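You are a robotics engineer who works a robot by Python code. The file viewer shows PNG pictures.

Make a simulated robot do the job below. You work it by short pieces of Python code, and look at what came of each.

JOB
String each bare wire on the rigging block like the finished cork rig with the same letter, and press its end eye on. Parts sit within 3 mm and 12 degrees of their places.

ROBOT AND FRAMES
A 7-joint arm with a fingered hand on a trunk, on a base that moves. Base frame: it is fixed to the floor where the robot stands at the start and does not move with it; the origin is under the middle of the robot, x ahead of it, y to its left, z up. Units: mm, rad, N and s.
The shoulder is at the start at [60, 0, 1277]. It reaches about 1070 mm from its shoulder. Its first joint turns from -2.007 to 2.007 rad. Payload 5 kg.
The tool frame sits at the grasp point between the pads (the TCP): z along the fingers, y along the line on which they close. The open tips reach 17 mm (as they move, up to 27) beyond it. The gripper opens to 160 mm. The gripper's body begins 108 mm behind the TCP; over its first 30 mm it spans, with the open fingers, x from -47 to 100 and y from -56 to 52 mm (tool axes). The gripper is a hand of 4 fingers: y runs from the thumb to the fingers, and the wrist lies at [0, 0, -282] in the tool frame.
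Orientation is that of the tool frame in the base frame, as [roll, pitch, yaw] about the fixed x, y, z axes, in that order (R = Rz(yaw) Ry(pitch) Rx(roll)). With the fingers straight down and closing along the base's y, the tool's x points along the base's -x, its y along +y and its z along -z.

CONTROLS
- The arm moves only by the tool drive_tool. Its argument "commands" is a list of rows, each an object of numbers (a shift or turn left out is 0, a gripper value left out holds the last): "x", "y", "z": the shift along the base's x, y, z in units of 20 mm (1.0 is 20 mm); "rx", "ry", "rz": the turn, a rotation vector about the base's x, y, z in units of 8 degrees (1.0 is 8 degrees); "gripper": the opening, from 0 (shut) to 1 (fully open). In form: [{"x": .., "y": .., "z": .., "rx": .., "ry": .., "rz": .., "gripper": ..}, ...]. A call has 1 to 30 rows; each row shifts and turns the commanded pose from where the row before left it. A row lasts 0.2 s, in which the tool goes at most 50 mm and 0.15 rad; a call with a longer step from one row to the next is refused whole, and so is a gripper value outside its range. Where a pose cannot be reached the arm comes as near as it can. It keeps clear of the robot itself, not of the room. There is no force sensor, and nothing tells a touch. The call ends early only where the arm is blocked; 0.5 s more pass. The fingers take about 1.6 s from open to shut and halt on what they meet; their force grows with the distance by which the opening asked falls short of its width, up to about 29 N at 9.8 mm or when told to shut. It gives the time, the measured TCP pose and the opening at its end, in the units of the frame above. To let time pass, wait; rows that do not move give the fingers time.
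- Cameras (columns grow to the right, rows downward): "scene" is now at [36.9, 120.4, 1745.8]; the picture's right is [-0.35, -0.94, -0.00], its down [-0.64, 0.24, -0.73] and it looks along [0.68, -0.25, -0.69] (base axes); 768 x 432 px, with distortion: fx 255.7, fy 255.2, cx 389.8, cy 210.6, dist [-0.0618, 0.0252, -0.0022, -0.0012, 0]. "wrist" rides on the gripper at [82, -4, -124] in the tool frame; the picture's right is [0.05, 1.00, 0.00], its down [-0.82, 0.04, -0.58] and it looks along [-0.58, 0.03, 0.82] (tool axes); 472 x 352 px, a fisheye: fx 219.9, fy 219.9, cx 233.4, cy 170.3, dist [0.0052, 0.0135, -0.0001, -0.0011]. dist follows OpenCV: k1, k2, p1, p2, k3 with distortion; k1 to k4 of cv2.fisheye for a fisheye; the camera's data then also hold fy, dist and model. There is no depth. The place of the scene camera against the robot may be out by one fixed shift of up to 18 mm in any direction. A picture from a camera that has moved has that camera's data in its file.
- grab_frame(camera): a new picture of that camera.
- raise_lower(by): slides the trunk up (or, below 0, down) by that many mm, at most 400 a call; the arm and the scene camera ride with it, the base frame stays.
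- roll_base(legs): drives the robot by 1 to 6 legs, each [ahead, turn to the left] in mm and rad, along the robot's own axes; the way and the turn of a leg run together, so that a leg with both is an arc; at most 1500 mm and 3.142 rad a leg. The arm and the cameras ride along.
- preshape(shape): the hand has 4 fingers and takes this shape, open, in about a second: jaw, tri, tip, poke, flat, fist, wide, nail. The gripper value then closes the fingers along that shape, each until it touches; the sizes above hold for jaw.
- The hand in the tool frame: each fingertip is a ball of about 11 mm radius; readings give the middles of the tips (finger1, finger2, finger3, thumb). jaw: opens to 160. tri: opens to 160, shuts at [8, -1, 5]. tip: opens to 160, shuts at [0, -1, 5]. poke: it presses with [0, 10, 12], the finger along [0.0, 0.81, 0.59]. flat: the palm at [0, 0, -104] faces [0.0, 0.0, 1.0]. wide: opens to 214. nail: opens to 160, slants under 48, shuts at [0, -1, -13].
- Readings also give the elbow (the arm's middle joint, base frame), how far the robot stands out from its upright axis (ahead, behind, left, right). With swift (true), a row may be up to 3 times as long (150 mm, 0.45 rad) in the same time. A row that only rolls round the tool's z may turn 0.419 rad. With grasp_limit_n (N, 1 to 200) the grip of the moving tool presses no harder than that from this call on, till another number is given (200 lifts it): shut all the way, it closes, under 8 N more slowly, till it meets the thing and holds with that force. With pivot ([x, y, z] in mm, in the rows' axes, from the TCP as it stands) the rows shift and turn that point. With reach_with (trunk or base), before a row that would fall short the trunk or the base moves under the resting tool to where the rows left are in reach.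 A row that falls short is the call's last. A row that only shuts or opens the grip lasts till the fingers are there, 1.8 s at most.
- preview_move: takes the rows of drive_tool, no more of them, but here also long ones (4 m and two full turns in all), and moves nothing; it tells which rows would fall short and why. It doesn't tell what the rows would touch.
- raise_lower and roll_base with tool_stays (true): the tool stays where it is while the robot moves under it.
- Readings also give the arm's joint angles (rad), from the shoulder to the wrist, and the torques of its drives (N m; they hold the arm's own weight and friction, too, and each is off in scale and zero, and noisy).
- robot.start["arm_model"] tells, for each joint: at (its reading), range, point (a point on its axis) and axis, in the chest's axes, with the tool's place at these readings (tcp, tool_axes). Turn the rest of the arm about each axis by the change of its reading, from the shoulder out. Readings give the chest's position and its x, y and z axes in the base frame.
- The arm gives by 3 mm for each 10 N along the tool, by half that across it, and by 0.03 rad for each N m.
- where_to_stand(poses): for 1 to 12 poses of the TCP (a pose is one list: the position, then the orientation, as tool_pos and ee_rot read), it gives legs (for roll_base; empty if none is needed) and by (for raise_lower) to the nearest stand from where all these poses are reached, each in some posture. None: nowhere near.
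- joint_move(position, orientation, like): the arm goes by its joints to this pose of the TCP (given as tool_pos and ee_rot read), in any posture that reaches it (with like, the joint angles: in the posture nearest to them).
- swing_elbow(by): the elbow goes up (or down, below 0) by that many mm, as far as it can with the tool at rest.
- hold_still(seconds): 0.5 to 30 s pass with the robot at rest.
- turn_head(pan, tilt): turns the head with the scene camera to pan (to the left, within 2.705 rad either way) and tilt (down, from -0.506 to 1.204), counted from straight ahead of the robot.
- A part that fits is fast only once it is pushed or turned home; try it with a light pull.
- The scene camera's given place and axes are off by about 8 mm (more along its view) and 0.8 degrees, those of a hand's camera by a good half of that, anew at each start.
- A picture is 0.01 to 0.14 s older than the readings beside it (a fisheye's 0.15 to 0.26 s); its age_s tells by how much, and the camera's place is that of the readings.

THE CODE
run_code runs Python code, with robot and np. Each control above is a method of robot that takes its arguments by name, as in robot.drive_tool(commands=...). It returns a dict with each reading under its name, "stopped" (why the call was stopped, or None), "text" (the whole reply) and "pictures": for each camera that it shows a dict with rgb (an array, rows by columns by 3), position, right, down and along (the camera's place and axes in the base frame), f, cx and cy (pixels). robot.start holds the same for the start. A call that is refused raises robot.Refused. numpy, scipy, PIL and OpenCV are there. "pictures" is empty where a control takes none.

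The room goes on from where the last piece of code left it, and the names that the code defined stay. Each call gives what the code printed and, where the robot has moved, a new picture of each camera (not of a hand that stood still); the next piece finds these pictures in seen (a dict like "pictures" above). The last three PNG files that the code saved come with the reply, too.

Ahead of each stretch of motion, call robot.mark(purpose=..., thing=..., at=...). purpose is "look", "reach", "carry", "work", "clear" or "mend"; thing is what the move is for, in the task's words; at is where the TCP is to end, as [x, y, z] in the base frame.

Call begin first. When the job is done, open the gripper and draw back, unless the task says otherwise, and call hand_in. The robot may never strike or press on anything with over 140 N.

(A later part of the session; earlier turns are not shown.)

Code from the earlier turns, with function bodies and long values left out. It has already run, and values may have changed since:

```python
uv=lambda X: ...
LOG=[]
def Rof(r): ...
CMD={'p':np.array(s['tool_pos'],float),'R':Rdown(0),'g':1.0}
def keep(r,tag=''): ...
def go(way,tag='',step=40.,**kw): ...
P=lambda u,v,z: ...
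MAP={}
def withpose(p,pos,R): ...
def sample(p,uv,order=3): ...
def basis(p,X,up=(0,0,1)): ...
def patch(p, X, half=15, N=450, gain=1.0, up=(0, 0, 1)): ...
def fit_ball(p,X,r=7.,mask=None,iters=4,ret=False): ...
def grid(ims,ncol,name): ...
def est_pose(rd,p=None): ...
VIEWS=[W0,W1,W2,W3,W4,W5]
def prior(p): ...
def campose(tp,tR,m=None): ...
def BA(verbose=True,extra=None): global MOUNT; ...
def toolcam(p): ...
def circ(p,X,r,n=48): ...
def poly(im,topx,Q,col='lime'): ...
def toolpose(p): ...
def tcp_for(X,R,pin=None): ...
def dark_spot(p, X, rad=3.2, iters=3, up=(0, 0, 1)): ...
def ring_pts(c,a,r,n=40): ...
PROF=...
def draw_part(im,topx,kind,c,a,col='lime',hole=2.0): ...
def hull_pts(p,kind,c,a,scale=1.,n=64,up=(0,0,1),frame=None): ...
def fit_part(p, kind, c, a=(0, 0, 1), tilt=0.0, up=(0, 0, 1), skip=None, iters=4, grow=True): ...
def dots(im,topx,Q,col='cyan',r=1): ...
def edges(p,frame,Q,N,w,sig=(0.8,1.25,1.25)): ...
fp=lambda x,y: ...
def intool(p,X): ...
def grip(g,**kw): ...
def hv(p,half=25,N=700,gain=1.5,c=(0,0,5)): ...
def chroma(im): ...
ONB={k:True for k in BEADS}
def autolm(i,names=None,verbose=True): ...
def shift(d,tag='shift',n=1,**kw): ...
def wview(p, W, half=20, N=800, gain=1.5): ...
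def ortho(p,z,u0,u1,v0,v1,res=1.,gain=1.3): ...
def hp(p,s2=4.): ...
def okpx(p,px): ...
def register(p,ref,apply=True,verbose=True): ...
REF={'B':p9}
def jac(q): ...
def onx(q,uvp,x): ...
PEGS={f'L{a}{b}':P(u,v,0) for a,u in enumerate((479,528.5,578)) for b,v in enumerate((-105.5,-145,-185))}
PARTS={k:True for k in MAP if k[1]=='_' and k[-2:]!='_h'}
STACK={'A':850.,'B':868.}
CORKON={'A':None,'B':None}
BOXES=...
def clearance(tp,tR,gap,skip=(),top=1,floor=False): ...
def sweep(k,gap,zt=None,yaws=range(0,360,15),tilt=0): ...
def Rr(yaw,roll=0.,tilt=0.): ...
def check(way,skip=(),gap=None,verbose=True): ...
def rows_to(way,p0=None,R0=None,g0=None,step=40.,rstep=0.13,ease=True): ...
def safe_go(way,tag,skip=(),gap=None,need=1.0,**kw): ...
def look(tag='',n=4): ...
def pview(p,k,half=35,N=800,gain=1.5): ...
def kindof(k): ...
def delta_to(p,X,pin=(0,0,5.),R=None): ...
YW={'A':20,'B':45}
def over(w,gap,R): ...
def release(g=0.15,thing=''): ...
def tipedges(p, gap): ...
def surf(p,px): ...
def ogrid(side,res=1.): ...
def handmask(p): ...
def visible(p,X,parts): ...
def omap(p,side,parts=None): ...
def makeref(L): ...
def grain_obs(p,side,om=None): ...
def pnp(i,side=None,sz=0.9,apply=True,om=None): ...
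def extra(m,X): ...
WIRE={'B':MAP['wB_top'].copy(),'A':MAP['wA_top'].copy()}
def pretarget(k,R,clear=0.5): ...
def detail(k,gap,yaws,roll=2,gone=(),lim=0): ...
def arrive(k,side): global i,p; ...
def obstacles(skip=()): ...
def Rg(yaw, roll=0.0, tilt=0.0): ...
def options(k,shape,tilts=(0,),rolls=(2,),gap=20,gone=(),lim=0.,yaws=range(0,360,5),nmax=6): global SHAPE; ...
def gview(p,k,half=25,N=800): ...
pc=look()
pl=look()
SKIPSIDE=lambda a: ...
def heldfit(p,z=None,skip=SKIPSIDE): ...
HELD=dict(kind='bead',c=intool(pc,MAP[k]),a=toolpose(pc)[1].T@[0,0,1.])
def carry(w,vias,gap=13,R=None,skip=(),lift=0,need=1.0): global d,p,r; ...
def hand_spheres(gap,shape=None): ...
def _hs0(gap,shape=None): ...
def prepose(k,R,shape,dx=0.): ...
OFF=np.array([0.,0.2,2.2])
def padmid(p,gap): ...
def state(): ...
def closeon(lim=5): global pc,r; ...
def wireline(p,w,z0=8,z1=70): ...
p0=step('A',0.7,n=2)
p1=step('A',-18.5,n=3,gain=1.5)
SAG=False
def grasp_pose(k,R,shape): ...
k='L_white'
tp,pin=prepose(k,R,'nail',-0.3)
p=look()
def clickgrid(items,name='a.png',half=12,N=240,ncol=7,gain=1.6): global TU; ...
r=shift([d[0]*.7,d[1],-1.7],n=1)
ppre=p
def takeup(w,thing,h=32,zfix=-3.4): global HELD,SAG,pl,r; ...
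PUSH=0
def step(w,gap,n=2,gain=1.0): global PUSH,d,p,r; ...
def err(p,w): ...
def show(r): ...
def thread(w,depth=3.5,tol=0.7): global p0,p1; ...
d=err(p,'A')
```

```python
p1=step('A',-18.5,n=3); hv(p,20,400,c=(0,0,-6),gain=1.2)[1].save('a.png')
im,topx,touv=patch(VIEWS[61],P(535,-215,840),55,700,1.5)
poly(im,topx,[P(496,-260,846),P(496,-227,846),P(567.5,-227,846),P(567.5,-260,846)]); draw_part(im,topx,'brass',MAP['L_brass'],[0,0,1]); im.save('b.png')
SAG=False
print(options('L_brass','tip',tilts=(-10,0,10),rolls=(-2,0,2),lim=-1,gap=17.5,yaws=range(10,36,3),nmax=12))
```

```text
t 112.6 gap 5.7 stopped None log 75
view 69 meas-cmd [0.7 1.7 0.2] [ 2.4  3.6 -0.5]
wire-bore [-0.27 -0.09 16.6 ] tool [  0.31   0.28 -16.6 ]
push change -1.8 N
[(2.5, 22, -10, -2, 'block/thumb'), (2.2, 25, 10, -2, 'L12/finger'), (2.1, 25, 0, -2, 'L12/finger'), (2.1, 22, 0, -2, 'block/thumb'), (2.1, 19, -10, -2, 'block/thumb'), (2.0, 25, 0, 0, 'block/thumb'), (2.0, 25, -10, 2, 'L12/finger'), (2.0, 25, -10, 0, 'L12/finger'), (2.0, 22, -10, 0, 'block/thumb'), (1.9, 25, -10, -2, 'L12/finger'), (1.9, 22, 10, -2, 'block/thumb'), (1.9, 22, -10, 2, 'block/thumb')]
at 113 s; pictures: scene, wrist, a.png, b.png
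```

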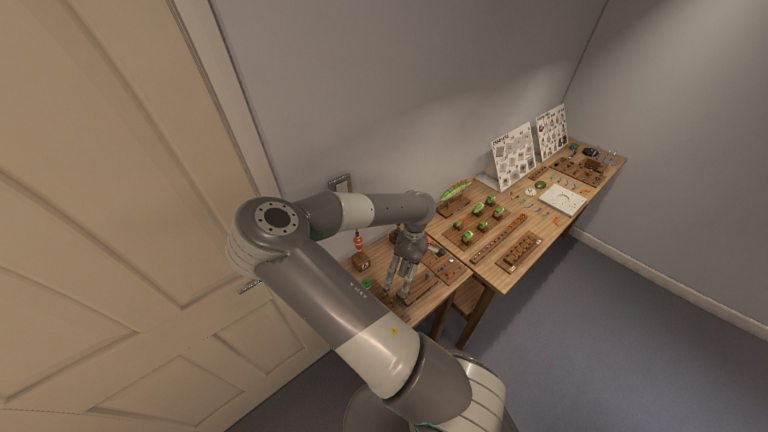

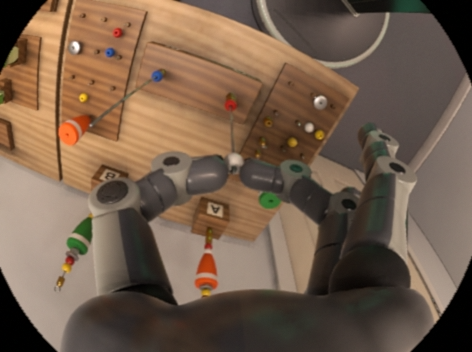

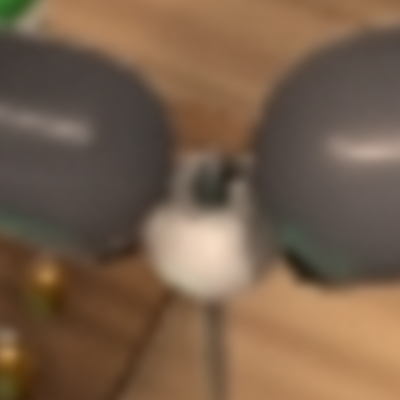

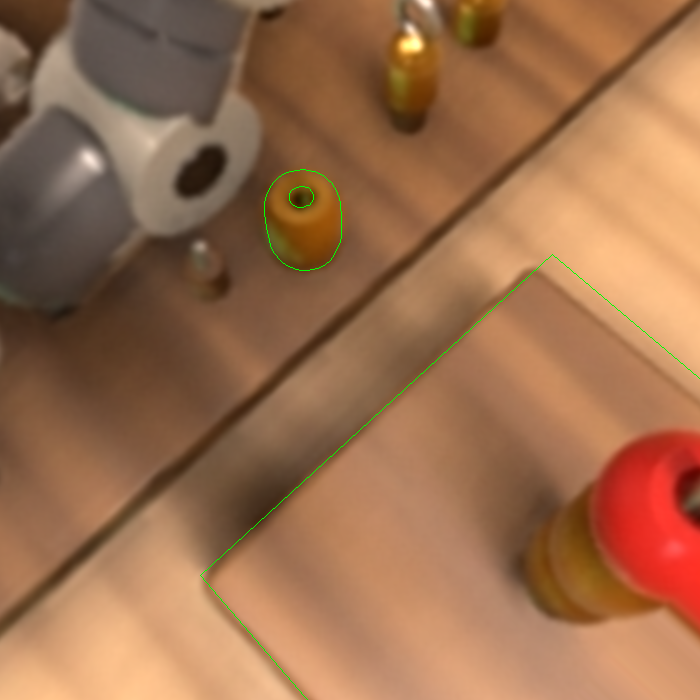

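```python
import inspect
release(0.14,'white bead on wire A'); STACK['A']=905
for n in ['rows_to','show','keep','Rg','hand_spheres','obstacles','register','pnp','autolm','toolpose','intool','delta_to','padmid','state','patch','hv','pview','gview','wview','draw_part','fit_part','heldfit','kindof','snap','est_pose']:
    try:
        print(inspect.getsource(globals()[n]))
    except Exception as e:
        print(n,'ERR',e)
print(PROF, CMD, PARTS, ONB, CORKON, BOXES, YW)
```

```text
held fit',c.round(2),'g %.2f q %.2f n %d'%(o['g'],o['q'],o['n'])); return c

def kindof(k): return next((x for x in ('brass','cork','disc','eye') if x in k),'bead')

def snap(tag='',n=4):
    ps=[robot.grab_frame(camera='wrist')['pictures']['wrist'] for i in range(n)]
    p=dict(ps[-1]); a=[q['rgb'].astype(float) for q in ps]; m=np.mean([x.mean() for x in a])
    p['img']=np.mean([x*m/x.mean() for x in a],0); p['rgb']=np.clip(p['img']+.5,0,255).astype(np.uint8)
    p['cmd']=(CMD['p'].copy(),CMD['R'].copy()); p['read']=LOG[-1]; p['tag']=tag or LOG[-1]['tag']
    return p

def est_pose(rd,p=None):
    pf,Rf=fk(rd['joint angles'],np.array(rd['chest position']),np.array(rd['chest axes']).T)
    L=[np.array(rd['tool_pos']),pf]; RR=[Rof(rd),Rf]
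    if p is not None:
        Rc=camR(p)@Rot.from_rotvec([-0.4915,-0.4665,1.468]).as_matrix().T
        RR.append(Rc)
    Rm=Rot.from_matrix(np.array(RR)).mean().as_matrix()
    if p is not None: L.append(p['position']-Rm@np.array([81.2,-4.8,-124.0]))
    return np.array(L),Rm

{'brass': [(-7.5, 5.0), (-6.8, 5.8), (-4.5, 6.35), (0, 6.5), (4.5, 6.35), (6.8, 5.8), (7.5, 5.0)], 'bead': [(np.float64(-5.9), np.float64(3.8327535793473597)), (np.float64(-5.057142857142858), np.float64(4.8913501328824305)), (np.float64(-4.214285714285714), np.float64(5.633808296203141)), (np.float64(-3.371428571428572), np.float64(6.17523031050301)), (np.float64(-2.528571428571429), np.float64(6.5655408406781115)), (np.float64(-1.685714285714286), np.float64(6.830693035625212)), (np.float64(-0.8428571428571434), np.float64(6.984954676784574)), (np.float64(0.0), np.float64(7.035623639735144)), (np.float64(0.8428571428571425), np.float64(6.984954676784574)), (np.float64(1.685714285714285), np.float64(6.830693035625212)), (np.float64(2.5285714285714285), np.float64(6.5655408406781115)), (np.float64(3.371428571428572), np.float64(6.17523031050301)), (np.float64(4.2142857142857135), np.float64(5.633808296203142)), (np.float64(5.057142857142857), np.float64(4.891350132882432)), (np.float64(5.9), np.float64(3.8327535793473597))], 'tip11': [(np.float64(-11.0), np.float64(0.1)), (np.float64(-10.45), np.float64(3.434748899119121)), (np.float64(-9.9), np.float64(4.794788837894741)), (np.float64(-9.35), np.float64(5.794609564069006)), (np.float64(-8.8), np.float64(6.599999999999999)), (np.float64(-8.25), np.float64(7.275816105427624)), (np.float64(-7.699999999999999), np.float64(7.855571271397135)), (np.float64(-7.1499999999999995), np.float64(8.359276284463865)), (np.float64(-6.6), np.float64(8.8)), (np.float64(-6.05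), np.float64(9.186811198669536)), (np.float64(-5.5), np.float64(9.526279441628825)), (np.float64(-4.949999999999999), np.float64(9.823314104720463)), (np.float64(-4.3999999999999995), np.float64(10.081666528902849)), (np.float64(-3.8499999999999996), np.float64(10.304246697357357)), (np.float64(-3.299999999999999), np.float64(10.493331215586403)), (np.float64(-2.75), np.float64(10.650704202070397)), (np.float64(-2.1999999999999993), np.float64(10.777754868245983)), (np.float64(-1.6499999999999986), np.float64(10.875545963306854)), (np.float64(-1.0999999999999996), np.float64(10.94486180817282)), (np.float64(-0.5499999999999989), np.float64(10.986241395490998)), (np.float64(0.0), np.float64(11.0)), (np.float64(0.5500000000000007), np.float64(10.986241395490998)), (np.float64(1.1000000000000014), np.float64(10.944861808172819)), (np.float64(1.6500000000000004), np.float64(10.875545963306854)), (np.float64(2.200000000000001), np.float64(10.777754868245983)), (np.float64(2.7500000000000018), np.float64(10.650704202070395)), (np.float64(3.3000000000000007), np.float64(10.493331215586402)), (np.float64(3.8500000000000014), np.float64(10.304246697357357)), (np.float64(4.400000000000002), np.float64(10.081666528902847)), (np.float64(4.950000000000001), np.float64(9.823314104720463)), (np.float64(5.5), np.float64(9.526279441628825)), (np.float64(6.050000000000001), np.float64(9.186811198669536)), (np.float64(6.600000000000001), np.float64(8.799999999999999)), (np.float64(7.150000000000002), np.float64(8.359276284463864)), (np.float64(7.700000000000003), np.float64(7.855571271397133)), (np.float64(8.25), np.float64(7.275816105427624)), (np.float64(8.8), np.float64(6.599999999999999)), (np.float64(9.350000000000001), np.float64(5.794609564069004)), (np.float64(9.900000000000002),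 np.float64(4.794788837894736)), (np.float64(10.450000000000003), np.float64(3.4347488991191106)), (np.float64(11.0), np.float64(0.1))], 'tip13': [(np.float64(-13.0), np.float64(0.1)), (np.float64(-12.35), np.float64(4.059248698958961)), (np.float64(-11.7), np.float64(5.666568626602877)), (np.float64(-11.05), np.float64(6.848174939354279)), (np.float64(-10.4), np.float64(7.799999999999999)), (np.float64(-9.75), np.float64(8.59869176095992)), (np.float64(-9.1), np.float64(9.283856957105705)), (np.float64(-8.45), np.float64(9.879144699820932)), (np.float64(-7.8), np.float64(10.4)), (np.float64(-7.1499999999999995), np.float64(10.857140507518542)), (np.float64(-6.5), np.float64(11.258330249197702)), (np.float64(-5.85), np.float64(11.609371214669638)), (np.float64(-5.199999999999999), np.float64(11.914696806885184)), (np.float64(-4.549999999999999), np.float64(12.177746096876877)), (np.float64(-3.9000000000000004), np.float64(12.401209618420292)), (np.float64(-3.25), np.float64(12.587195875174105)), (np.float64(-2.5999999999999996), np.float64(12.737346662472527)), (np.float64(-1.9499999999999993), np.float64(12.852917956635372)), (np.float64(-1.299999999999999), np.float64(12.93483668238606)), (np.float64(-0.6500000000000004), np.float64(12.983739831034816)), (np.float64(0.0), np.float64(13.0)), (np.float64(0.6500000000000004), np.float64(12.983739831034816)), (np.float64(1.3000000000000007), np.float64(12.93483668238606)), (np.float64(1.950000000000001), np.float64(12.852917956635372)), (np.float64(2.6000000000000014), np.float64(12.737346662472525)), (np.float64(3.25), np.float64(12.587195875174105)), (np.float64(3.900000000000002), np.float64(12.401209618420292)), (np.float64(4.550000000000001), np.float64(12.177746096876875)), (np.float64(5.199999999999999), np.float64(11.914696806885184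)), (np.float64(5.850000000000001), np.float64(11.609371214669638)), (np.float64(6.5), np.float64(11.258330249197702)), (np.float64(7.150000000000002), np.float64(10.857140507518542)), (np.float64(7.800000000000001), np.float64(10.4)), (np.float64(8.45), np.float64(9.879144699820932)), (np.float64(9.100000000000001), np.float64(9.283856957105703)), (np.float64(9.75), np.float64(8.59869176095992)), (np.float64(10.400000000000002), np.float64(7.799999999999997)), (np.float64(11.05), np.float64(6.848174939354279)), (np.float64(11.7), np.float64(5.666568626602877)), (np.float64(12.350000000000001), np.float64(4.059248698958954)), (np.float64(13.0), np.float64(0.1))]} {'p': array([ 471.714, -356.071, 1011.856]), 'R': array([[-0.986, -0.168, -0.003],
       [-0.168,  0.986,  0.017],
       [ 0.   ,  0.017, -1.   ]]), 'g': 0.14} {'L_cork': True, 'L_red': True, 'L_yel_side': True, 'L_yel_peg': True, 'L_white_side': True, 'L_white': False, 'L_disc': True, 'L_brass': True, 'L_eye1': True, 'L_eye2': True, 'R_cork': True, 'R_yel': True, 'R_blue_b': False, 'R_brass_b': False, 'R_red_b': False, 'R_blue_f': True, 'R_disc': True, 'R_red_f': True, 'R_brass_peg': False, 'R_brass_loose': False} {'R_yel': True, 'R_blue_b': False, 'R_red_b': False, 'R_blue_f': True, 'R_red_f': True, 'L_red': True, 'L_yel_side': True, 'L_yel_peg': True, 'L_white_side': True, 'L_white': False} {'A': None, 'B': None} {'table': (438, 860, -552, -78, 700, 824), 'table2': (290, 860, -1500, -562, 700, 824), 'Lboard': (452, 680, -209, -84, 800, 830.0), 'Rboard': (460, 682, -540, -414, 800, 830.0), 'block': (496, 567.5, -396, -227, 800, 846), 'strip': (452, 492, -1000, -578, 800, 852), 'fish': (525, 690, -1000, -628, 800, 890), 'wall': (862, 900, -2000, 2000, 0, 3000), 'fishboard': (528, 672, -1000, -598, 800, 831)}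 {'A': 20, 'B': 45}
at 114 s; pictures: scene, wrist
```

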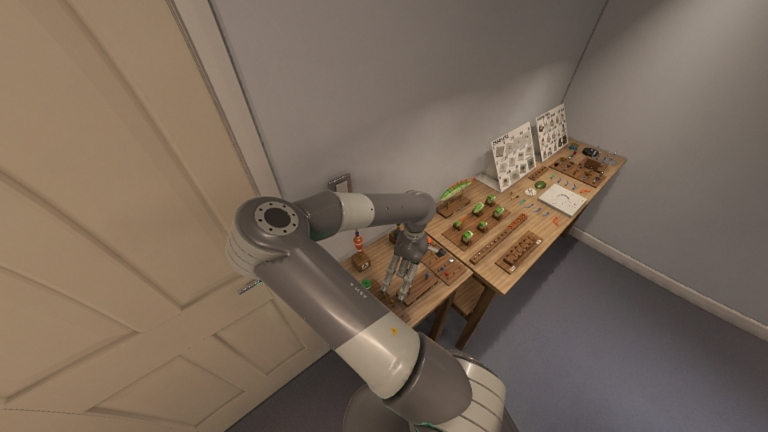

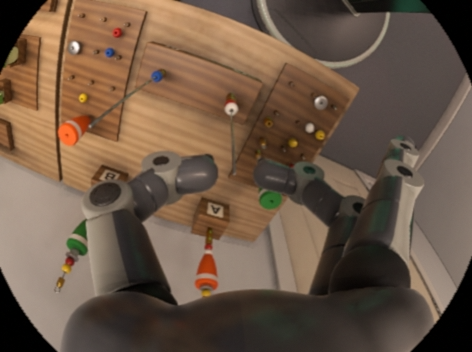

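```python
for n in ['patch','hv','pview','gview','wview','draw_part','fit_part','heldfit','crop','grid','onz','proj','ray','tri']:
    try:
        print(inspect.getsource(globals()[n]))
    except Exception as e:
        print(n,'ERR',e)
print({k:uv(v).round(1).tolist() for k,v in MAP.items()})
print([(j,v['tag'],uv(v['cmd'][0]).round(0).tolist()) for j,v in enumerate(VIEWS)])
```

```text
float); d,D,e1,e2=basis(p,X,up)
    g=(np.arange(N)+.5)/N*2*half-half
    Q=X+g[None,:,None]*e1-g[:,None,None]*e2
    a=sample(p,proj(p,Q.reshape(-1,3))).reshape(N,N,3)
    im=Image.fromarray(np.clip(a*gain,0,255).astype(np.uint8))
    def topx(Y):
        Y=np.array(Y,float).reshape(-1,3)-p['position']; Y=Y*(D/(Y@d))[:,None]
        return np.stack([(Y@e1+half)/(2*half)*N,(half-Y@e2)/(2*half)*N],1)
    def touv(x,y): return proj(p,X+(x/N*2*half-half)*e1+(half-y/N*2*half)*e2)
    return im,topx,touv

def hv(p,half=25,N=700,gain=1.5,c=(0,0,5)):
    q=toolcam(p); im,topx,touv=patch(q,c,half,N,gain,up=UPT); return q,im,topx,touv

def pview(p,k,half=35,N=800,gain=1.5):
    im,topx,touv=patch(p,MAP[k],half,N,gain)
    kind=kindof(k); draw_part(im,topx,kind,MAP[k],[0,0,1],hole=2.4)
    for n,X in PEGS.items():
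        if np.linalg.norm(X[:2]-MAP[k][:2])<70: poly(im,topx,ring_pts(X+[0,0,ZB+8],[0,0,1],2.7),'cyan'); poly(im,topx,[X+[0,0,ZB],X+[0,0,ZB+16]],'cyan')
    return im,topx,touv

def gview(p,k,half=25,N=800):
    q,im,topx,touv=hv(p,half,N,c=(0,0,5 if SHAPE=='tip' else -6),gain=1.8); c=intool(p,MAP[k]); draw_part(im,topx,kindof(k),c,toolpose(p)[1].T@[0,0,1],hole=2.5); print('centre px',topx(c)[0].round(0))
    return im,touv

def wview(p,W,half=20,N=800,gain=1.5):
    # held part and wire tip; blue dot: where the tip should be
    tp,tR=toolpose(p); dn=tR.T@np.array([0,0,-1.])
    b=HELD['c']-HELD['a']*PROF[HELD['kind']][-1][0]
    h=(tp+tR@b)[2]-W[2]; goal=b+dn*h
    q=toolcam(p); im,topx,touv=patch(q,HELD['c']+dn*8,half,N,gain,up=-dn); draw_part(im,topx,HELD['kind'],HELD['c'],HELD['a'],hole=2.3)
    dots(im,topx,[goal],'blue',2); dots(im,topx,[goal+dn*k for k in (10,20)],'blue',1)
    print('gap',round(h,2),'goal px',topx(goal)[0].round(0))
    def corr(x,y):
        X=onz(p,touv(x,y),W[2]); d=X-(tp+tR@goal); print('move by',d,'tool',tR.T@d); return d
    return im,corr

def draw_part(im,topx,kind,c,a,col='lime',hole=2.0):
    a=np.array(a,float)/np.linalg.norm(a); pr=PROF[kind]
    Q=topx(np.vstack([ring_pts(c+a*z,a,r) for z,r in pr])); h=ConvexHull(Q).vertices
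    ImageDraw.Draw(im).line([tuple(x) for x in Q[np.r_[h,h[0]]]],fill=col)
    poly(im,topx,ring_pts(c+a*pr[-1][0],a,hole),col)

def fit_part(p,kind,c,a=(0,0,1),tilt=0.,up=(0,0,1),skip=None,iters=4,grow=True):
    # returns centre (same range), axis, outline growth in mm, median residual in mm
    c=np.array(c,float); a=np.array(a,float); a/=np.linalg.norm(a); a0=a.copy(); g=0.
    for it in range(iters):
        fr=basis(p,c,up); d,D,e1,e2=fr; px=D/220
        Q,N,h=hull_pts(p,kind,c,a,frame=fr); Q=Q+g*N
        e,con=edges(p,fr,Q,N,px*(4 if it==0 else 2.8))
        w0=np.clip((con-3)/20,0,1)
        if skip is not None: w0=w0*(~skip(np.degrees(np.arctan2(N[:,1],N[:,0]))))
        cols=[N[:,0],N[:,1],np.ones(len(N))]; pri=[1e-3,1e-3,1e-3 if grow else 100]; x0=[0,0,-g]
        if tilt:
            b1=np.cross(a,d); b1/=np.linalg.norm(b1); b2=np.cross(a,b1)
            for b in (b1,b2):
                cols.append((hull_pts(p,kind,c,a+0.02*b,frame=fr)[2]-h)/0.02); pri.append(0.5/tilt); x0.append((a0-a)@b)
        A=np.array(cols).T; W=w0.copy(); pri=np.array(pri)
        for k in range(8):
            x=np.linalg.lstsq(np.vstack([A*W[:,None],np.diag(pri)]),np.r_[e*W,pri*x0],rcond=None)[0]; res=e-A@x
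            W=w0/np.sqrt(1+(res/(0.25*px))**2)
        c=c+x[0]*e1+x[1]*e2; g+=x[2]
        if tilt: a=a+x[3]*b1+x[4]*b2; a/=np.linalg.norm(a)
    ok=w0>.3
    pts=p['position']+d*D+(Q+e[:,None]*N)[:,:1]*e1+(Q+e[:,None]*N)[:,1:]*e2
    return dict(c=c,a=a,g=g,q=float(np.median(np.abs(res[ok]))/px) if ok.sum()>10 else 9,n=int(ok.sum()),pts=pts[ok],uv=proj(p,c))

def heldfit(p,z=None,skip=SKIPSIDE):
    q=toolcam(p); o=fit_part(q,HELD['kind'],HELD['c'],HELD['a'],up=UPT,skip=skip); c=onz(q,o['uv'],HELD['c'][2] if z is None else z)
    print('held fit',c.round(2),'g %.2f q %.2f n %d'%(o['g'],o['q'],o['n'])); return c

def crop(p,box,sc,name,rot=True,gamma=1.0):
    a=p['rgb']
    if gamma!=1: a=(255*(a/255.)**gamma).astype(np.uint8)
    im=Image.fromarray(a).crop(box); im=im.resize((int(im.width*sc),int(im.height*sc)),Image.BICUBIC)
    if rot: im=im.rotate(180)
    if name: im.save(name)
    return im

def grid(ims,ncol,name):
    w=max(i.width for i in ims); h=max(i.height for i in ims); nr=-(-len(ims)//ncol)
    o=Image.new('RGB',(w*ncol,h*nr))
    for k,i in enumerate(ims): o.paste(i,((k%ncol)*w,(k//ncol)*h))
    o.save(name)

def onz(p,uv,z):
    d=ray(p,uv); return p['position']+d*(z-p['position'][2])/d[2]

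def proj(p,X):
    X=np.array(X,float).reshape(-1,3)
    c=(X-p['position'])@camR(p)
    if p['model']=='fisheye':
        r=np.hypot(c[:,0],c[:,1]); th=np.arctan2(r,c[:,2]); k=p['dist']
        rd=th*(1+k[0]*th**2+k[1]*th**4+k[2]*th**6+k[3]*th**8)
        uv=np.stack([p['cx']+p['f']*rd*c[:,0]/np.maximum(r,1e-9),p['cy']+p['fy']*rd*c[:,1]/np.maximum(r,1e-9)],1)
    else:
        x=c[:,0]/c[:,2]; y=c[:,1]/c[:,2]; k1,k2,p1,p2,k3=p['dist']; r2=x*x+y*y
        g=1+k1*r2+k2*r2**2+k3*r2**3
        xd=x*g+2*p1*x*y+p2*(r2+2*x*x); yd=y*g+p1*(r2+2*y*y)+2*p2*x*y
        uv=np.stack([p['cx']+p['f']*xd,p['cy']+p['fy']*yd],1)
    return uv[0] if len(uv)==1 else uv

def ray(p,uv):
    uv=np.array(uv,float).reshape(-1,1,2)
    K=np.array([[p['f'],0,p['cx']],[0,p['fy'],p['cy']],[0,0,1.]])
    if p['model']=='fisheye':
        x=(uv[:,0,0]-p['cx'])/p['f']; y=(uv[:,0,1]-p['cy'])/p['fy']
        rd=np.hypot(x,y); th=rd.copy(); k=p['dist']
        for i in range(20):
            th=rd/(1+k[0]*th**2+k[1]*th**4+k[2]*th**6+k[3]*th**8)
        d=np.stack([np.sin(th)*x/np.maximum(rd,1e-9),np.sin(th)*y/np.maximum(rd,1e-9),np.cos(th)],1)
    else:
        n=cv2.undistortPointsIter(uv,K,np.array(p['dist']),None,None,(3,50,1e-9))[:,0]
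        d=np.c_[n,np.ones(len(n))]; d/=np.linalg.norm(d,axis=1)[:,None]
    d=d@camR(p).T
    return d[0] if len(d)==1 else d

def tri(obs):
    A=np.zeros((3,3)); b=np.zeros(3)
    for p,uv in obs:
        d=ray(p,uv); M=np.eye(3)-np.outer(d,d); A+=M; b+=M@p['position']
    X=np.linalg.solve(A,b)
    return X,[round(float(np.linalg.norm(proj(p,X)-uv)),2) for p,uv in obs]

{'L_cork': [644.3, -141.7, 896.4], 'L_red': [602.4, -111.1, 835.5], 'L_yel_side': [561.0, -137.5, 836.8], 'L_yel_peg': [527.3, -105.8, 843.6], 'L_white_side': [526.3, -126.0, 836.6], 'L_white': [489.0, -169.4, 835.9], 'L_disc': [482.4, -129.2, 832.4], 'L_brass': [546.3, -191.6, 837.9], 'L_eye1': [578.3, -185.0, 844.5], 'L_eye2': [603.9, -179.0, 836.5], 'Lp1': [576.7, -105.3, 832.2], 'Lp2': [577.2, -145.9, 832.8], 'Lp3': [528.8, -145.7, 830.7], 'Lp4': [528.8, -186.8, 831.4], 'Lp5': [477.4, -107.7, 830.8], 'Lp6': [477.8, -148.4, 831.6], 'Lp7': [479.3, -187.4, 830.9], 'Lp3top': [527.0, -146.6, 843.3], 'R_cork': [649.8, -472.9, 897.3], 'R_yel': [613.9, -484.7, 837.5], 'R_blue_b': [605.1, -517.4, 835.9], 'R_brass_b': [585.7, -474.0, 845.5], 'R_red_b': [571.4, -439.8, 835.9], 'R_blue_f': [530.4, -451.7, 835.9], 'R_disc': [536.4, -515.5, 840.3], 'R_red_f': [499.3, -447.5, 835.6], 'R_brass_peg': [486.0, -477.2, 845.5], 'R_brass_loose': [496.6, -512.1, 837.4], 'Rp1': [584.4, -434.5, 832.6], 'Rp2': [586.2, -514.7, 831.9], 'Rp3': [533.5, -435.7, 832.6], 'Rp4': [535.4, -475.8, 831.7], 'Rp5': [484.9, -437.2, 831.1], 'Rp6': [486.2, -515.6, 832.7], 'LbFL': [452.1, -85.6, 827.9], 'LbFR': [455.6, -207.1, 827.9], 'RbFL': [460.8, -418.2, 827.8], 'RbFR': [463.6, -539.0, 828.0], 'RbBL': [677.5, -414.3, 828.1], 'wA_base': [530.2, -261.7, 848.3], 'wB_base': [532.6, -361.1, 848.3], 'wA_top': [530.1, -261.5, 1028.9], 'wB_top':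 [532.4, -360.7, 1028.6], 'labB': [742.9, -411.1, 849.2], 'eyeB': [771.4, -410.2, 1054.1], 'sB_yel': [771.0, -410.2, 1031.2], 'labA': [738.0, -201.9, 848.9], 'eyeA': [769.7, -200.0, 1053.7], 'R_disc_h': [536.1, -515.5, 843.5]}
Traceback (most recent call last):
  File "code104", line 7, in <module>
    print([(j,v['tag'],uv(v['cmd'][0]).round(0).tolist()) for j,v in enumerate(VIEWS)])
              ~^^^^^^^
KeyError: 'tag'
at 114 s; pictures: none, as the robot has not moved
```

```python
SAG=False
for sh,gp in (('tip',17.5),('nail',19)):
    print(sh,options('L_brass',sh,tilts=(0,),rolls=(-2,0,2),gap=gp,yaws=range(-20,300,3),nmax=12,lim=-3))
SAG=True
for sh,gp in (('tip',17.5),('nail',19)):
    print(sh,options('L_brass',sh,tilts=(0,),rolls=(-2,0,2),gap=gp,yaws=range(-20,300,3),nmax=12,lim=-3))
print([(j,v.get('tag'),uv(v['cmd'][0]).round(0).tolist() if 'cmd' in v else None) for j,v in enumerate(VIEWS)])
print({n:uv(X).round(1).tolist() for n,X in PEGS.items()})
```

```text
tip [(2.5, 157, 0, 2, 'block/finger'), (2.1, 160, 0, 2, 'block/finger'), (2.1, 25, 0, -2, 'L12/finger'), (2.1, 22, 0, -2, 'block/thumb'), (2.0, 25, 0, 0, 'block/thumb'), (1.7, 163, 0, 2, 'stackA/finger'), (1.7, 19, 0, -2, 'block/thumb'), (1.6, 22, 0, 0, 'block/thumb'), (1.4, 166, 0, 2, 'stackA/finger'), (1.4, 16, 0, -2, 'block/thumb'), (1.3, 169, 0, 2, 'block/finger'), (1.3, 28, 0, 0, 'L12/finger')]
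nail [(-2.5, 40, 0, -2, 'block/thumb'), (-2.6, 43, 0, 0, 'L12/finger'), (-2.6, 43, 0, -2, 'L12/finger')]
tip [(1.1, 13, 0, -2, 'block/thumb'), (0.8, 10, 0, -2, 'block/thumb'), (0.7, 7, 0, -2, 'block/thumb'), (0.6, 31, 0, 2, 'L12/finger'), (0.6, 31, 0, 0, 'L12/finger'), (0.5, 13, 0, 0, 'block/thumb'), (0.5, 4, 0, -2, 'block/thumb'), (0.5, 1, 0, -2, 'block/thumb'), (0.4, 13, 0, 2, 'block/thumb'), (0.2, 28, 0, 2, 'L00/spare'), (0.2, 10, 0, 0, 'block/thumb'), (0.1, 16, 0, 2, 'wireA/palm')]
nail []
[(0, None, [64.0, -460.0, 1202.0]), (1, None, [468.0, -317.0, 1110.0]), (2, None, [455.0, -315.0, 935.0]), (3, None, [465.0, -470.0, 1000.0]), (4, 'rolled', [463.0, -470.0, 999.0]), (5, 'pre1', [488.0, -474.0, 895.0]), (6, 'at brass1', [486.0, -477.0, 848.0]), (7, 'held brass1', [486.0, -477.0, 848.0]), (8, 'over B', [533.0, -361.0, 1052.0]), (9, 'over B 45', [532.0, -361.0, 1052.0]), (10, 'shift', [531.0, -364.0, 1052.0]), (11, 'shift', [532.0, -364.0, 1045.0]), (12, 'shift', [532.0, -363.0, 1042.0]), (13, 'shift', [531.0, -362.0, 1041.0]), (14, 'shift', [531.0, -361.0, 1034.0]), (15, 'shift', [531.0, -362.0, 1013.0]), (16, 'grip', [531.0, -362.0, 1013.0]), (17, 'pre R_brass_b', [585.0, -474.0, 870.0]), (18, 'shift', [584.0, -475.0, 849.0]), (19, 'over A', [530.0, -261.0, 1052.0]), (20, 'shift', [530.0, -262.0, 1042.0]), (21, 'shift', [531.0, -262.0, 1034.0]), (22, 'shift', [530.0, -262.0, 1015.0]), (23, 'pre R_brass_loose', [496.0, -512.0, 866.0]), (24, 'shift', [498.0, -513.0, 845.0]), (25, 'shift', [496.0, -513.0, 842.0]), (26, 'grip', [496.0, -513.0, 842.0]), (27, 'shift', [496.0, -513.0, 872.0]), (28, 'over A', [530.0, -261.0, 1059.0]), (29, 'shift', [531.0, -261.0, 1048.0]), (30, 'shift', [530.0, -261.0, 1039.0]), (31, 'shift', [531.0, -261.0, 1021.0]), (32, 'pre R_blue_b',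 [604.0, -517.0, 867.0]), (33, 'shift', [606.0, -516.0, 847.0]), (34, 'shift', [606.0, -518.0, 846.0]), (35, 'shift', [606.0, -518.0, 848.0]), (36, 'grip', [606.0, -518.0, 848.0]), (37, 'grip', [606.0, -518.0, 893.0]), (38, 'nail pre', [605.0, -518.0, 839.0]), (39, 'nail down', [604.0, -517.0, 830.0]), (40, 'shift', [605.0, -517.0, 828.0]), (41, 'grip', [605.0, -517.0, 828.0]), (42, 'lift', [605.0, -517.0, 860.0]), (43, 'over B', [531.0, -359.0, 1043.0]), (44, 'shift', [531.0, -359.0, 1033.0]), (45, 'shift', [531.0, -360.0, 1023.0]), (46, 'shift', [531.0, -360.0, 1010.0]), (47, 'pre R_red_b', [570.0, -439.0, 850.0]), (48, 'shift', [571.0, -437.0, 831.0]), (49, 'shift', [572.0, -439.0, 828.0]), (50, 'grip', [572.0, -439.0, 828.0]), (51, 'lift', [572.0, -439.0, 860.0]), (52, 'over A', [529.0, -261.0, 1042.0]), (53, 'shift', [528.0, -261.0, 1033.0]), (54, 'shift', [528.0, -261.0, 1023.0]), (55, 'shift', [528.0, -261.0, 1042.0]), (56, 'shift', [528.0, -261.0, 1034.0]), (57, 'shift', [528.0, -262.0, 1030.0]), (58, 'shift', [528.0, -261.0, 1025.0]), (59, 'shift', [528.0, -262.0, 1010.0]), (60, 'pre L_white', [488.0, -170.0, 852.0]), (61, 'shift', [488.0, -170.0, 830.0]), (62, 'shift', [487.0, -170.0, 828.0]), (63, 'grip', [487.0, -170.0, 828.0]), (64, 'lift', [487.0, -170.0, 860.0]), (65, 'over A', [531.0, -260.0, 1042.0]), (66, 'shift', [530.0, -260.0, 1033.0]), (67, 'shift', [531.0, -260.0, 1032.0]), (68, 'shift', [531.0, -260.0, 1027.0]), (69, 'shift', [531.0, -261.0, 1012.0])]
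{'L00': [477.4, -107.7, 0.0], 'L01': [477.8, -148.4, 0.0], 'L02': [479.3, -187.4, 0.0], 'L10': [527.3, -105.8, 0.0], 'L11': [528.8, -145.7, 0.0], 'L12': [528.8, -186.8, 0.0], 'L20': [576.7, -105.3, 0.0], 'L21': [577.2, -145.9, 0.0], 'L22': [578.3, -185.0, 0.0], 'R20': [584.2, -434.2, 0.0], 'R22': [586.0, -514.6, 0.0], 'R10': [533.3, -435.4, 0.0], 'R11': [535.1, -475.6, 0.0], 'R00': [484.5, -436.8, 0.0], 'R02': [486.4, -515.9, 0.0], 'R01': [485.6, -476.9, 0.0], 'R21': [585.4, -473.9, 0.0], 'R12': [536.1, -515.4, 0.0]}
at 114 s; pictures: none, as the robot has not moved
```

```python
ims=[patch(VIEWS[j],P(550,-150,835),95,760,1.6)[0] for j in (2,64)]
grid(ims,2,'a.png')
ims=[pview(VIEWS[j],'L_brass',40,760)[0] for j in (2,64)]
grid(ims,2,'b.png')
print([ (e['tag'],e['time'],uv(e['cmd'][0]).round(1).tolist(),round(e['cmd'][2],3),e['finger_gap']) for e in LOG[-75:]])
```

```text
[('R_hi', 8.3, [465.0, -470.0, 1000.0], 0.25, 41.0), ('rolled', 13.2, [465.0, -470.0, 1000.0], 0.25, 40.9), ('pre1', 14.5, [488.0, -474.0, 895.0], 0.2, 31.8), ('at brass1', 15.6, [485.9, -477.4, 848.2], 0.15, 24.1), ('grip', 16.9, [485.9, -477.4, 848.2], 0.0, 9.3), ('over B', 19.6, [532.9, -360.8, 1052.3], 0, 9.3), ('over B 45', 21.4, [531.9, -361.4, 1052.3], 0, 9.3), ('shift', 21.9, [531.3, -363.7, 1052.3], 0, 9.3), ('shift', 22.6, [531.9, -364.0, 1045.3], 0, 9.3), ('shift', 23.1, [532.2, -362.8, 1042.3], 0, 9.3), ('shift', 23.6, [531.4, -361.5, 1041.3], 0, 9.3), ('shift', 24.5, [530.6, -361.4, 1034.3], 0, 9.4), ('shift', 25.6, [530.7, -361.7, 1013.3], 0, 9.4), ('grip', 27.1, [530.7, -361.7, 1013.3], 0.15, 23.4), ('pre R_brass_b', 31.0, [584.9, -473.6, 869.7], 0.14, 24.7), ('shift', 31.7, [584.0, -474.6, 848.7], 0.14, 24.7), ('grip', 33.2, [584.0, -474.6, 848.7], 0.0, 12.7), ('over A', 38.0, [530.0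, -261.4, 1051.8], 0, 12.6), ('shift', 38.9, [530.0, -261.6, 1042.2], 0, 12.6), ('shift', 39.8, [530.6, -262.1, 1034.2], 0, 11.2), ('shift', 40.7, [530.3, -262.1, 1015.2], 0, 11.3), ('grip', 42.2, [530.3, -262.1, 1015.2], 0.14, 21.6), ('pre R_brass_loose', 44.9, [496.1, -512.2, 865.9], 0.125, 21.9), ('shift', 45.7, [497.7, -513.3, 844.6], 0.125, 22.1), ('shift', 46.4, [496.4, -512.6, 841.5], 0.125, 21.1), ('grip', 47.4, [496.4, -512.6, 841.5], 0.0, 9.7), ('shift', 48.7, [496.4, -512.6, 871.5], 0.0, 9.4), ('over A', 52.0, [530.1, -261.1, 1058.6], 0, 8.2), ('shift', 52.8, [530.7, -260.7, 1048.2], 0, 8.6), ('shift', 53.6, [530.4, -261.2, 1039.4], 0, 8.6), ('shift', 54.7, [530.6, -261.5, 1021.4], 0, 9.1), ('grip', 56.1, [530.6, -261.5, 1021.4], 0.14, 20.5), ('pre R_blue_b', 59.5, [603.5, -517.1, 866.7], 0.135, 21.8), ('shift', 60.4, [606.4, -516.3, 847.0], 0.135, 21.8), ('shift', 60.9, [606.1, -517.6, 845.7], 0.135, 22.3), ('shift', 61.5, [605.6, -518.3, 848.3], 0.135, 22.8), ('grip', 63.0, [605.6, -518.3, 848.3], 0.0, 4.8), ('up', 64.1, [605.6, -518.3, 893.3], 0, 0.3), ('', 65.0, [605.6, -518.3, 893.3], 1.0, 159.9), ('grip', 67.9, [605.6, -518.3, 893.3], 0.15, 25.9), ('nail pre', 69.3, [605.4, -517.7, 838.6], 0.15, 24.3), ('nail down', 70.3, [604.1, -516.8, 830.4], 0.125, 20.7), ('shift', 71.0, [604.9, -516.6, 828.4], 0.125, 20.7), ('grip', 72.3, [604.9, -516.6, 828.4], 0.0, 8.5), ('lift', 73.6, [604.9, -516.6, 860.4], 0, 7.5), ('over B', 76.5, [531.4, -359.5, 1042.6], 0, 6.6), ('shift', 77.1, [531.2, -359.4, 1032.9], 0, 6.7), ('shift', 78.0, [530.5, -359.8, 1022.7], 0, 6.7), ('shift', 78.9, [530.6, -360.0, 1009.7], 0, 6.8), ('grip', 80.3, [530.6, -360.0, 1009.7], 0.14, 22.7), ('pre R_red_b', 84.0, [570.3, -438.6, 850.3], 0.125, 20.9), ('shift', 85.1, [571.4, -437.5, 830.9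], 0.125, 20.9), ('shift', 85.8, [571.6, -438.7, 827.6], 0.125, 20.9), ('grip', 87.1, [571.6, -438.7, 827.6], 0.0, 8.6), ('lift', 88.4, [571.6, -438.7, 859.6], 0, 6.0), ('over A', 91.3, [529.3, -260.6, 1042.2], 0, 5.9), ('shift', 92.0, [527.5, -260.9, 1033.2], 0, 5.9), ('shift', 93.0, [528.2, -260.6, 1023.1], 0, 8.3), ('shift', 93.9, [528.2, -260.6, 1042.1], 0, 6.1), ('shift', 94.8, [528.5, -261.4, 1034.1], 0, 6.0), ('shift', 95.4, [528.2, -261.7, 1030.1], 0, 6.0), ('shift', 96.0, [528.3, -261.4, 1024.6], 0, 6.0), ('shift', 97.0, [528.1, -262.0, 1009.6], 0, 5.9), ('grip', 98.2, [528.1, -262.0, 1009.6], 0.14, 21.4), ('pre L_white', 102.1, [488.3, -169.9, 852.4], 0.125, 20.8), ('shift', 103.0, [488.2, -169.7, 830.2], 0.125, 20.8), ('shift', 103.5, [487.5, -169.9, 828.5], 0.125, 20.8), ('grip', 104.8, [487.5, -169.9, 828.5], 0.0, 8.8), ('lift', 106.0, [487.5, -169.9, 860.5], 0, 6.9), ('over A', 109.5, [530.6, -260.0, 1042.2], 0, 6.8), ('shift', 110.3, [529.5, -259.7, 1033.4], 0, 6.8), ('shift', 110.8, [530.7, -259.7, 1031.8], 0, 5.7), ('shift', 111.7, [531.0, -260.2, 1026.9], 0, 5.7), ('shift', 112.6, [530.5, -260.5, 1011.9], 0, 5.7), ('grip', 114.1, [530.5, -260.5, 1011.9], 0.14, 21.9)]
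at 114 s; pictures: a.png, b.png
```

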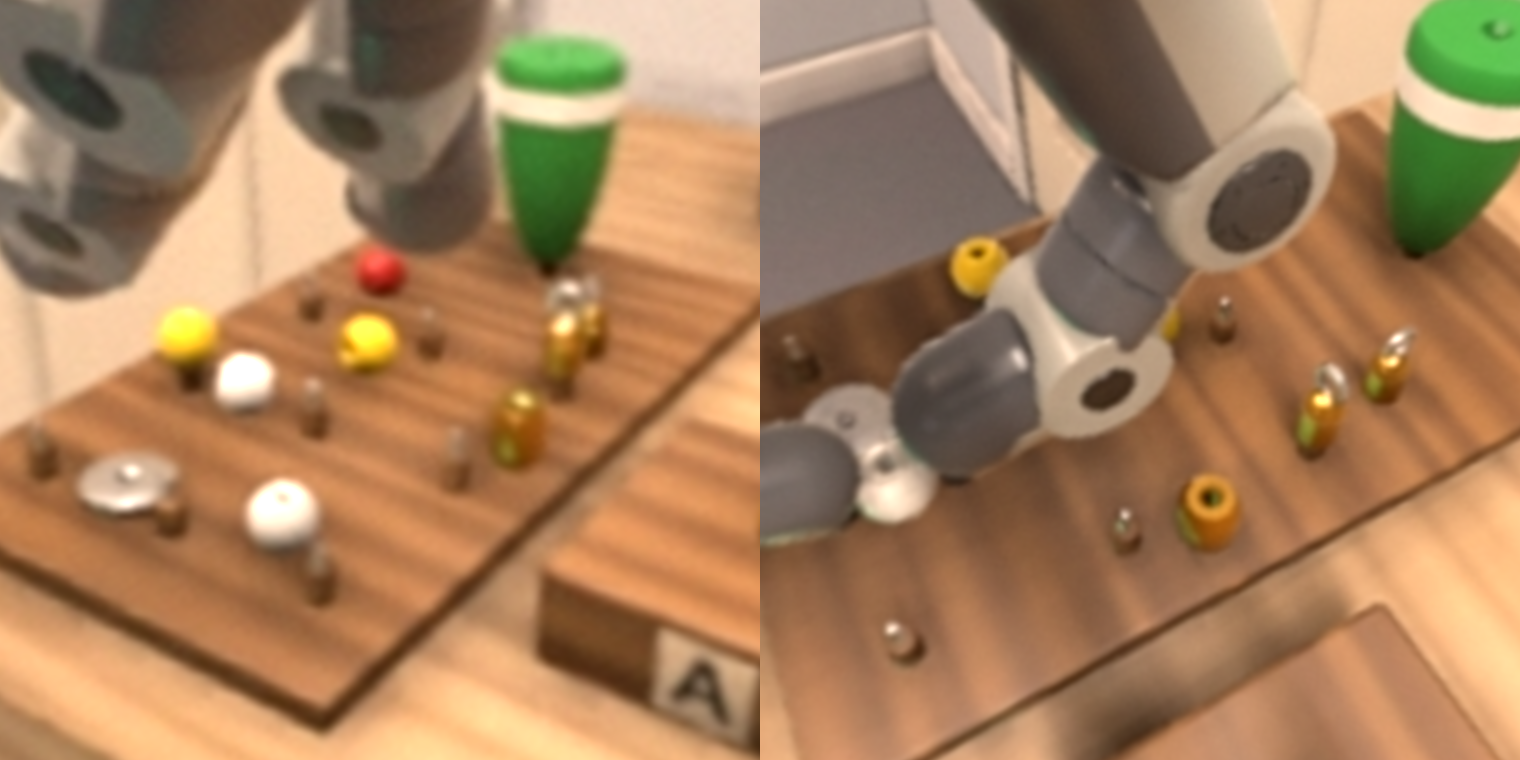

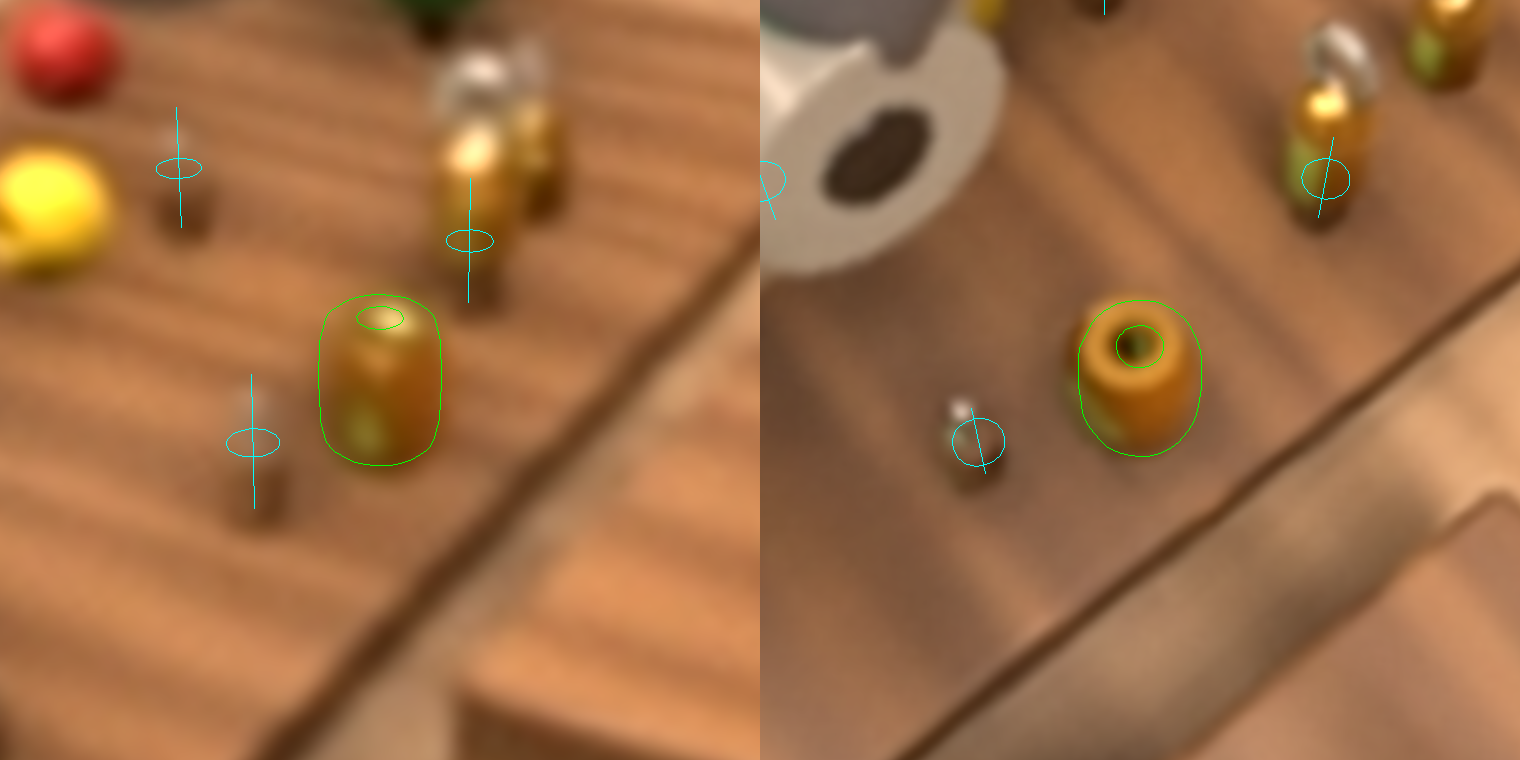

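```python
for e in LOG[-75:]:
    if e['tag'] in('grip','over A','over B','lift'):
        R=Rof(e); T=(np.array(e['fingertips'])-e['tool_pos'])@R
        print(e['tag'],e['time'],e['finger_gap'],T.round(0).tolist())
```

```text
grip 16.9 9.3 [[-600.0, 475.0, 856.0], [-496.0, 486.0, 843.0], [-589.0, 533.0, 855.0], [-465.0, 480.0, 845.0]]
over B 19.6 9.3 [[-467.0, 517.0, 1046.0], [-381.0, 533.0, 1045.0], [-453.0, 576.0, 1045.0], [-350.0, 527.0, 1047.0]]
grip 27.1 23.4 [[25.0, 716.0, 1025.0], [107.0, 652.0, 1007.0], [75.0, 751.0, 1028.0], [134.0, 612.0, 1008.0]]
grip 33.2 12.7 [[-820.0, -86.0, 853.0], [-764.0, -1.0, 843.0], [-859.0, -40.0, 853.0], [-740.0, 19.0, 845.0]]
over A 38.0 12.6 [[359.0, 518.0, 1047.0], [401.0, 444.0, 1046.0], [418.0, 527.0, 1049.0], [407.0, 413.0, 1049.0]]
grip 42.2 21.6 [[355.0, 544.0, 1031.0], [400.0, 449.0, 1010.0], [412.0, 555.0, 1030.0], [407.0, 406.0, 1013.0]]
grip 47.4 9.7 [[-82.0, 805.0, 858.0], [1.0, 731.0, 838.0], [-32.0, 839.0, 860.0], [19.0, 701.0, 841.0]]
over A 52.0 8.2 [[353.0, 526.0, 1061.0], [398.0, 444.0, 1055.0], [412.0, 537.0, 1063.0], [403.0, 412.0, 1058.0]]
grip 56.1 20.5 [[351.0, 545.0, 1041.0], [398.0, 449.0, 1020.0], [408.0, 556.0, 1041.0], [405.0, 403.0, 1023.0]]
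grip 63.0 4.8 [[249.0, 813.0, 877.0], [305.0, 723.0, 864.0], [307.0, 829.0, 879.0], [313.0, 701.0, 866.0]]
grip 67.9 25.9 [[247.0, 820.0, 931.0], [305.0, 728.0, 929.0], [306.0, 833.0, 930.0], [318.0, 684.0, 928.0]]
grip 72.3 8.5 [[291.0, 782.0, 875.0], [343.0, 688.0, 875.0], [350.0, 794.0, 875.0], [349.0, 658.0, 875.0]]
lift 73.6 7.5 [[291.0, 773.0, 897.0], [340.0, 690.0, 905.0], [349.0, 785.0, 898.0], [347.0, 661.0, 906.0]]
over B 76.5 6.6 [[35.0, 659.0, 1075.0], [113.0, 597.0, 1080.0], [83.0, 693.0, 1077.0], [130.0, 572.0, 1082.0]]
grip 80.3 22.7 [[25.0, 672.0, 1053.0], [108.0, 604.0, 1047.0], [75.0, 706.0, 1054.0], [133.0, 566.0, 1047.0]]
grip 87.1 8.6 [[705.0, 316.0, 853.0], [682.0, 214.0, 854.0], [756.0, 287.0, 852.0], [667.0, 186.0, 854.0]]
lift 88.4 6.0 [[697.0, 303.0, 875.0], [682.0, 213.0, 884.0], [750.0, 276.0, 874.0], [667.0, 185.0, 885.0]]
over A 91.3 5.9 [[362.0, 464.0, 1066.0], [406.0, 383.0, 1076.0], [421.0, 474.0, 1068.0], [411.0, 352.0, 1077.0]]
grip 98.2 21.4 [[357.0, 488.0, 1050.0], [403.0, 393.0, 1044.0], [417.0, 496.0, 1050.0], [411.0, 349.0, 1045.0]]
grip 104.8 8.8 [[-291.0, 463.0, 843.0], [-186.0, 473.0, 849.0], [-280.0, 521.0, 843.0], [-156.0, 468.0, 851.0]]
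lift 106.0 6.9 [[-279.0, 463.0, 867.0], [-187.0, 476.0, 881.0], [-270.0, 522.0, 869.0], [-157.0, 470.0, 884.0]]
over A 109.5 6.8 [[363.0, 512.0, 1045.0], [407.0, 430.0, 1058.0], [420.0, 524.0, 1046.0], [411.0, 399.0, 1061.0]]
grip 114.1 21.9 [[355.0, 523.0, 1033.0], [401.0, 431.0, 1033.0], [414.0, 536.0, 1036.0], [409.0, 387.0, 1035.0]]
at 114 s; pictures: none, as the robot has not moved
```

```python
for e in LOG[-75:]:
    if e['tag'] in('grip','over A','over B','lift'):
        print(e['tag'],e['time'],e['finger_gap'],np.round(e['fingertips']).tolist())
```

```text
grip 16.9 9.3 [[30.0, 116.0, -7.0], [0.0, 15.0, 6.0], [-30.0, 116.0, -6.0], [-0.0, -16.0, 4.0]]
over B 19.6 9.3 [[30.0, 97.0, 4.0], [0.0, 15.0, 6.0], [-30.0, 94.0, 5.0], [-0.0, -16.0, 4.0]]
grip 27.1 23.4 [[31.0, 121.0, -12.0], [-0.0, 22.0, 7.0], [-30.0, 123.0, -15.0], [-0.0, -25.0, 5.0]]
grip 33.2 12.7 [[30.0, 113.0, -5.0], [0.0, 15.0, 6.0], [-30.0, 113.0, -4.0], [0.0, -17.0, 3.0]]
over A 38.0 12.6 [[30.0, 95.0, 5.0], [0.0, 15.0, 6.0], [-30.0, 94.0, 3.0], [0.0, -17.0, 3.0]]
grip 42.2 21.6 [[29.0, 122.0, -14.0], [0.0, 21.0, 7.0], [-30.0, 123.0, -13.0], [0.0, -23.0, 4.0]]
grip 47.4 9.7 [[30.0, 123.0, -13.0], [-0.0, 16.0, 7.0], [-30.0, 125.0, -16.0], [0.0, -19.0, 4.0]]
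over A 52.0 8.2 [[30.0, 103.0, 1.0], [-0.0, 15.0, 7.0], [-29.0, 104.0, -0.0], [0.0, -17.0, 4.0]]
grip 56.1 20.5 [[29.0, 125.0, -14.0], [-0.0, 22.0, 7.0], [-29.0, 126.0, -14.0], [0.0, -24.0, 3.0]]
grip 63.0 4.8 [[30.0, 113.0, -5.0], [0.0, 11.0, 5.0], [-30.0, 114.0, -6.0], [-1.0, -12.0, 2.0]]
grip 67.9 25.9 [[30.0, 124.0, -14.0], [-0.0, 21.0, -13.0], [-30.0, 122.0, -12.0], [-1.0, -26.0, -14.0]]
grip 72.3 8.5 [[30.0, 116.0, -8.0], [-0.0, 13.0, -13.0], [-30.0, 115.0, -7.0], [0.0, -18.0, -14.0]]
lift 73.6 7.5 [[30.0, 105.0, 0.0], [-0.0, 14.0, -11.0], [-30.0, 104.0, -0.0], [0.0, -17.0, -14.0]]
over B 76.5 6.6 [[30.0, 108.0, -3.0], [-0.0, 14.0, -11.0], [-30.0, 109.0, -4.0], [0.0, -17.0, -14.0]]
grip 80.3 22.7 [[30.0, 125.0, -15.0], [-0.0, 22.0, -12.0], [-30.0, 125.0, -15.0], [1.0, -23.0, -14.0]]
grip 87.1 8.6 [[29.0, 115.0, -6.0], [-0.0, 14.0, -12.0], [-30.0, 114.0, -7.0], [0.0, -18.0, -14.0]]
lift 88.4 6.0 [[29.0, 100.0, 2.0], [-0.0, 14.0, -12.0], [-30.0, 100.0, 2.0], [0.0, -18.0, -14.0]]
over A 91.3 5.9 [[30.0, 100.0, 2.0], [-0.0, 14.0, -12.0], [-30.0, 100.0, 2.0], [0.0, -18.0, -14.0]]
grip 98.2 21.4 [[30.0, 123.0, -13.0], [0.0, 21.0, -11.0], [-30.0, 121.0, -12.0], [-0.0, -23.0, -14.0]]
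grip 104.8 8.8 [[29.0, 115.0, -7.0], [1.0, 13.0, -13.0], [-30.0, 114.0, -6.0], [0.0, -18.0, -15.0]]
lift 106.0 6.9 [[29.0, 101.0, 2.0], [-0.0, 13.0, -12.0], [-30.0, 103.0, 1.0], [0.0, -18.0, -15.0]]
over A 109.5 6.8 [[29.0, 101.0, 2.0], [-0.0, 13.0, -12.0], [-30.0, 103.0, 1.0], [0.0, -18.0, -15.0]]
grip 114.1 21.9 [[30.0, 120.0, -10.0], [0.0, 22.0, -11.0], [-30.0, 123.0, -13.0], [-0.0, -24.0, -14.0]]
at 114 s; pictures: none, as the robot has not moved
```

```python
k='L_brass'; SAG=False
Rk=Rg(18,-1.5)
robot.mark(purpose='reach',thing='brass weight for wire B',at=list(MAP[k]+[0,0,10]))
c0=CMD['p'].copy()
r=safe_go([(c0+[0,0,30],None,None,15),(P(540,-220,1056),Rk,None,25)],'off A',skip=['wireA'])
r=robot.preshape(shape='tip'); CMD['g']=1.0; keep(r); SHAPE='tip'; show(r)
tp,pin=prepose(k,Rk,'tip'); print(uv(tp),pin)
t=tp-OFF
way=[(P(546,-190,1040),Rk,0.55,9),(t+[0,0,95],Rk,0.14,22),(t+[0,0,22],Rk,0.12,25)]
print(check(way)); print(robot.preview_move(commands=rows_to(way)[0])['text'])
```

```text
clear [(39.5, 'wireB', 'thumb'), (54.2, 'wireB', 'thumb')]
t 115.4 gap 22.0 stopped None log 77
t 116.3 gap 158.9 stopped None [ 546.274 -191.463  849.586] [ 0.     0.187 11.733]
clear [(23.7, 'wireA', 'thumb'), (17.8, 'wireA', 'thumb'), (8.2, 'wireA', 'palm')]
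8.2
every row is in reach
fingertips at the last pose, as now bent (base frame): [[455.0, -170.0, 882.0], [489.0, -203.0, 861.0], [514.0, -165.0, 880.0], [513.0, -379.0, 866.0]]
at 116 s; pictures: scene, wrist
```

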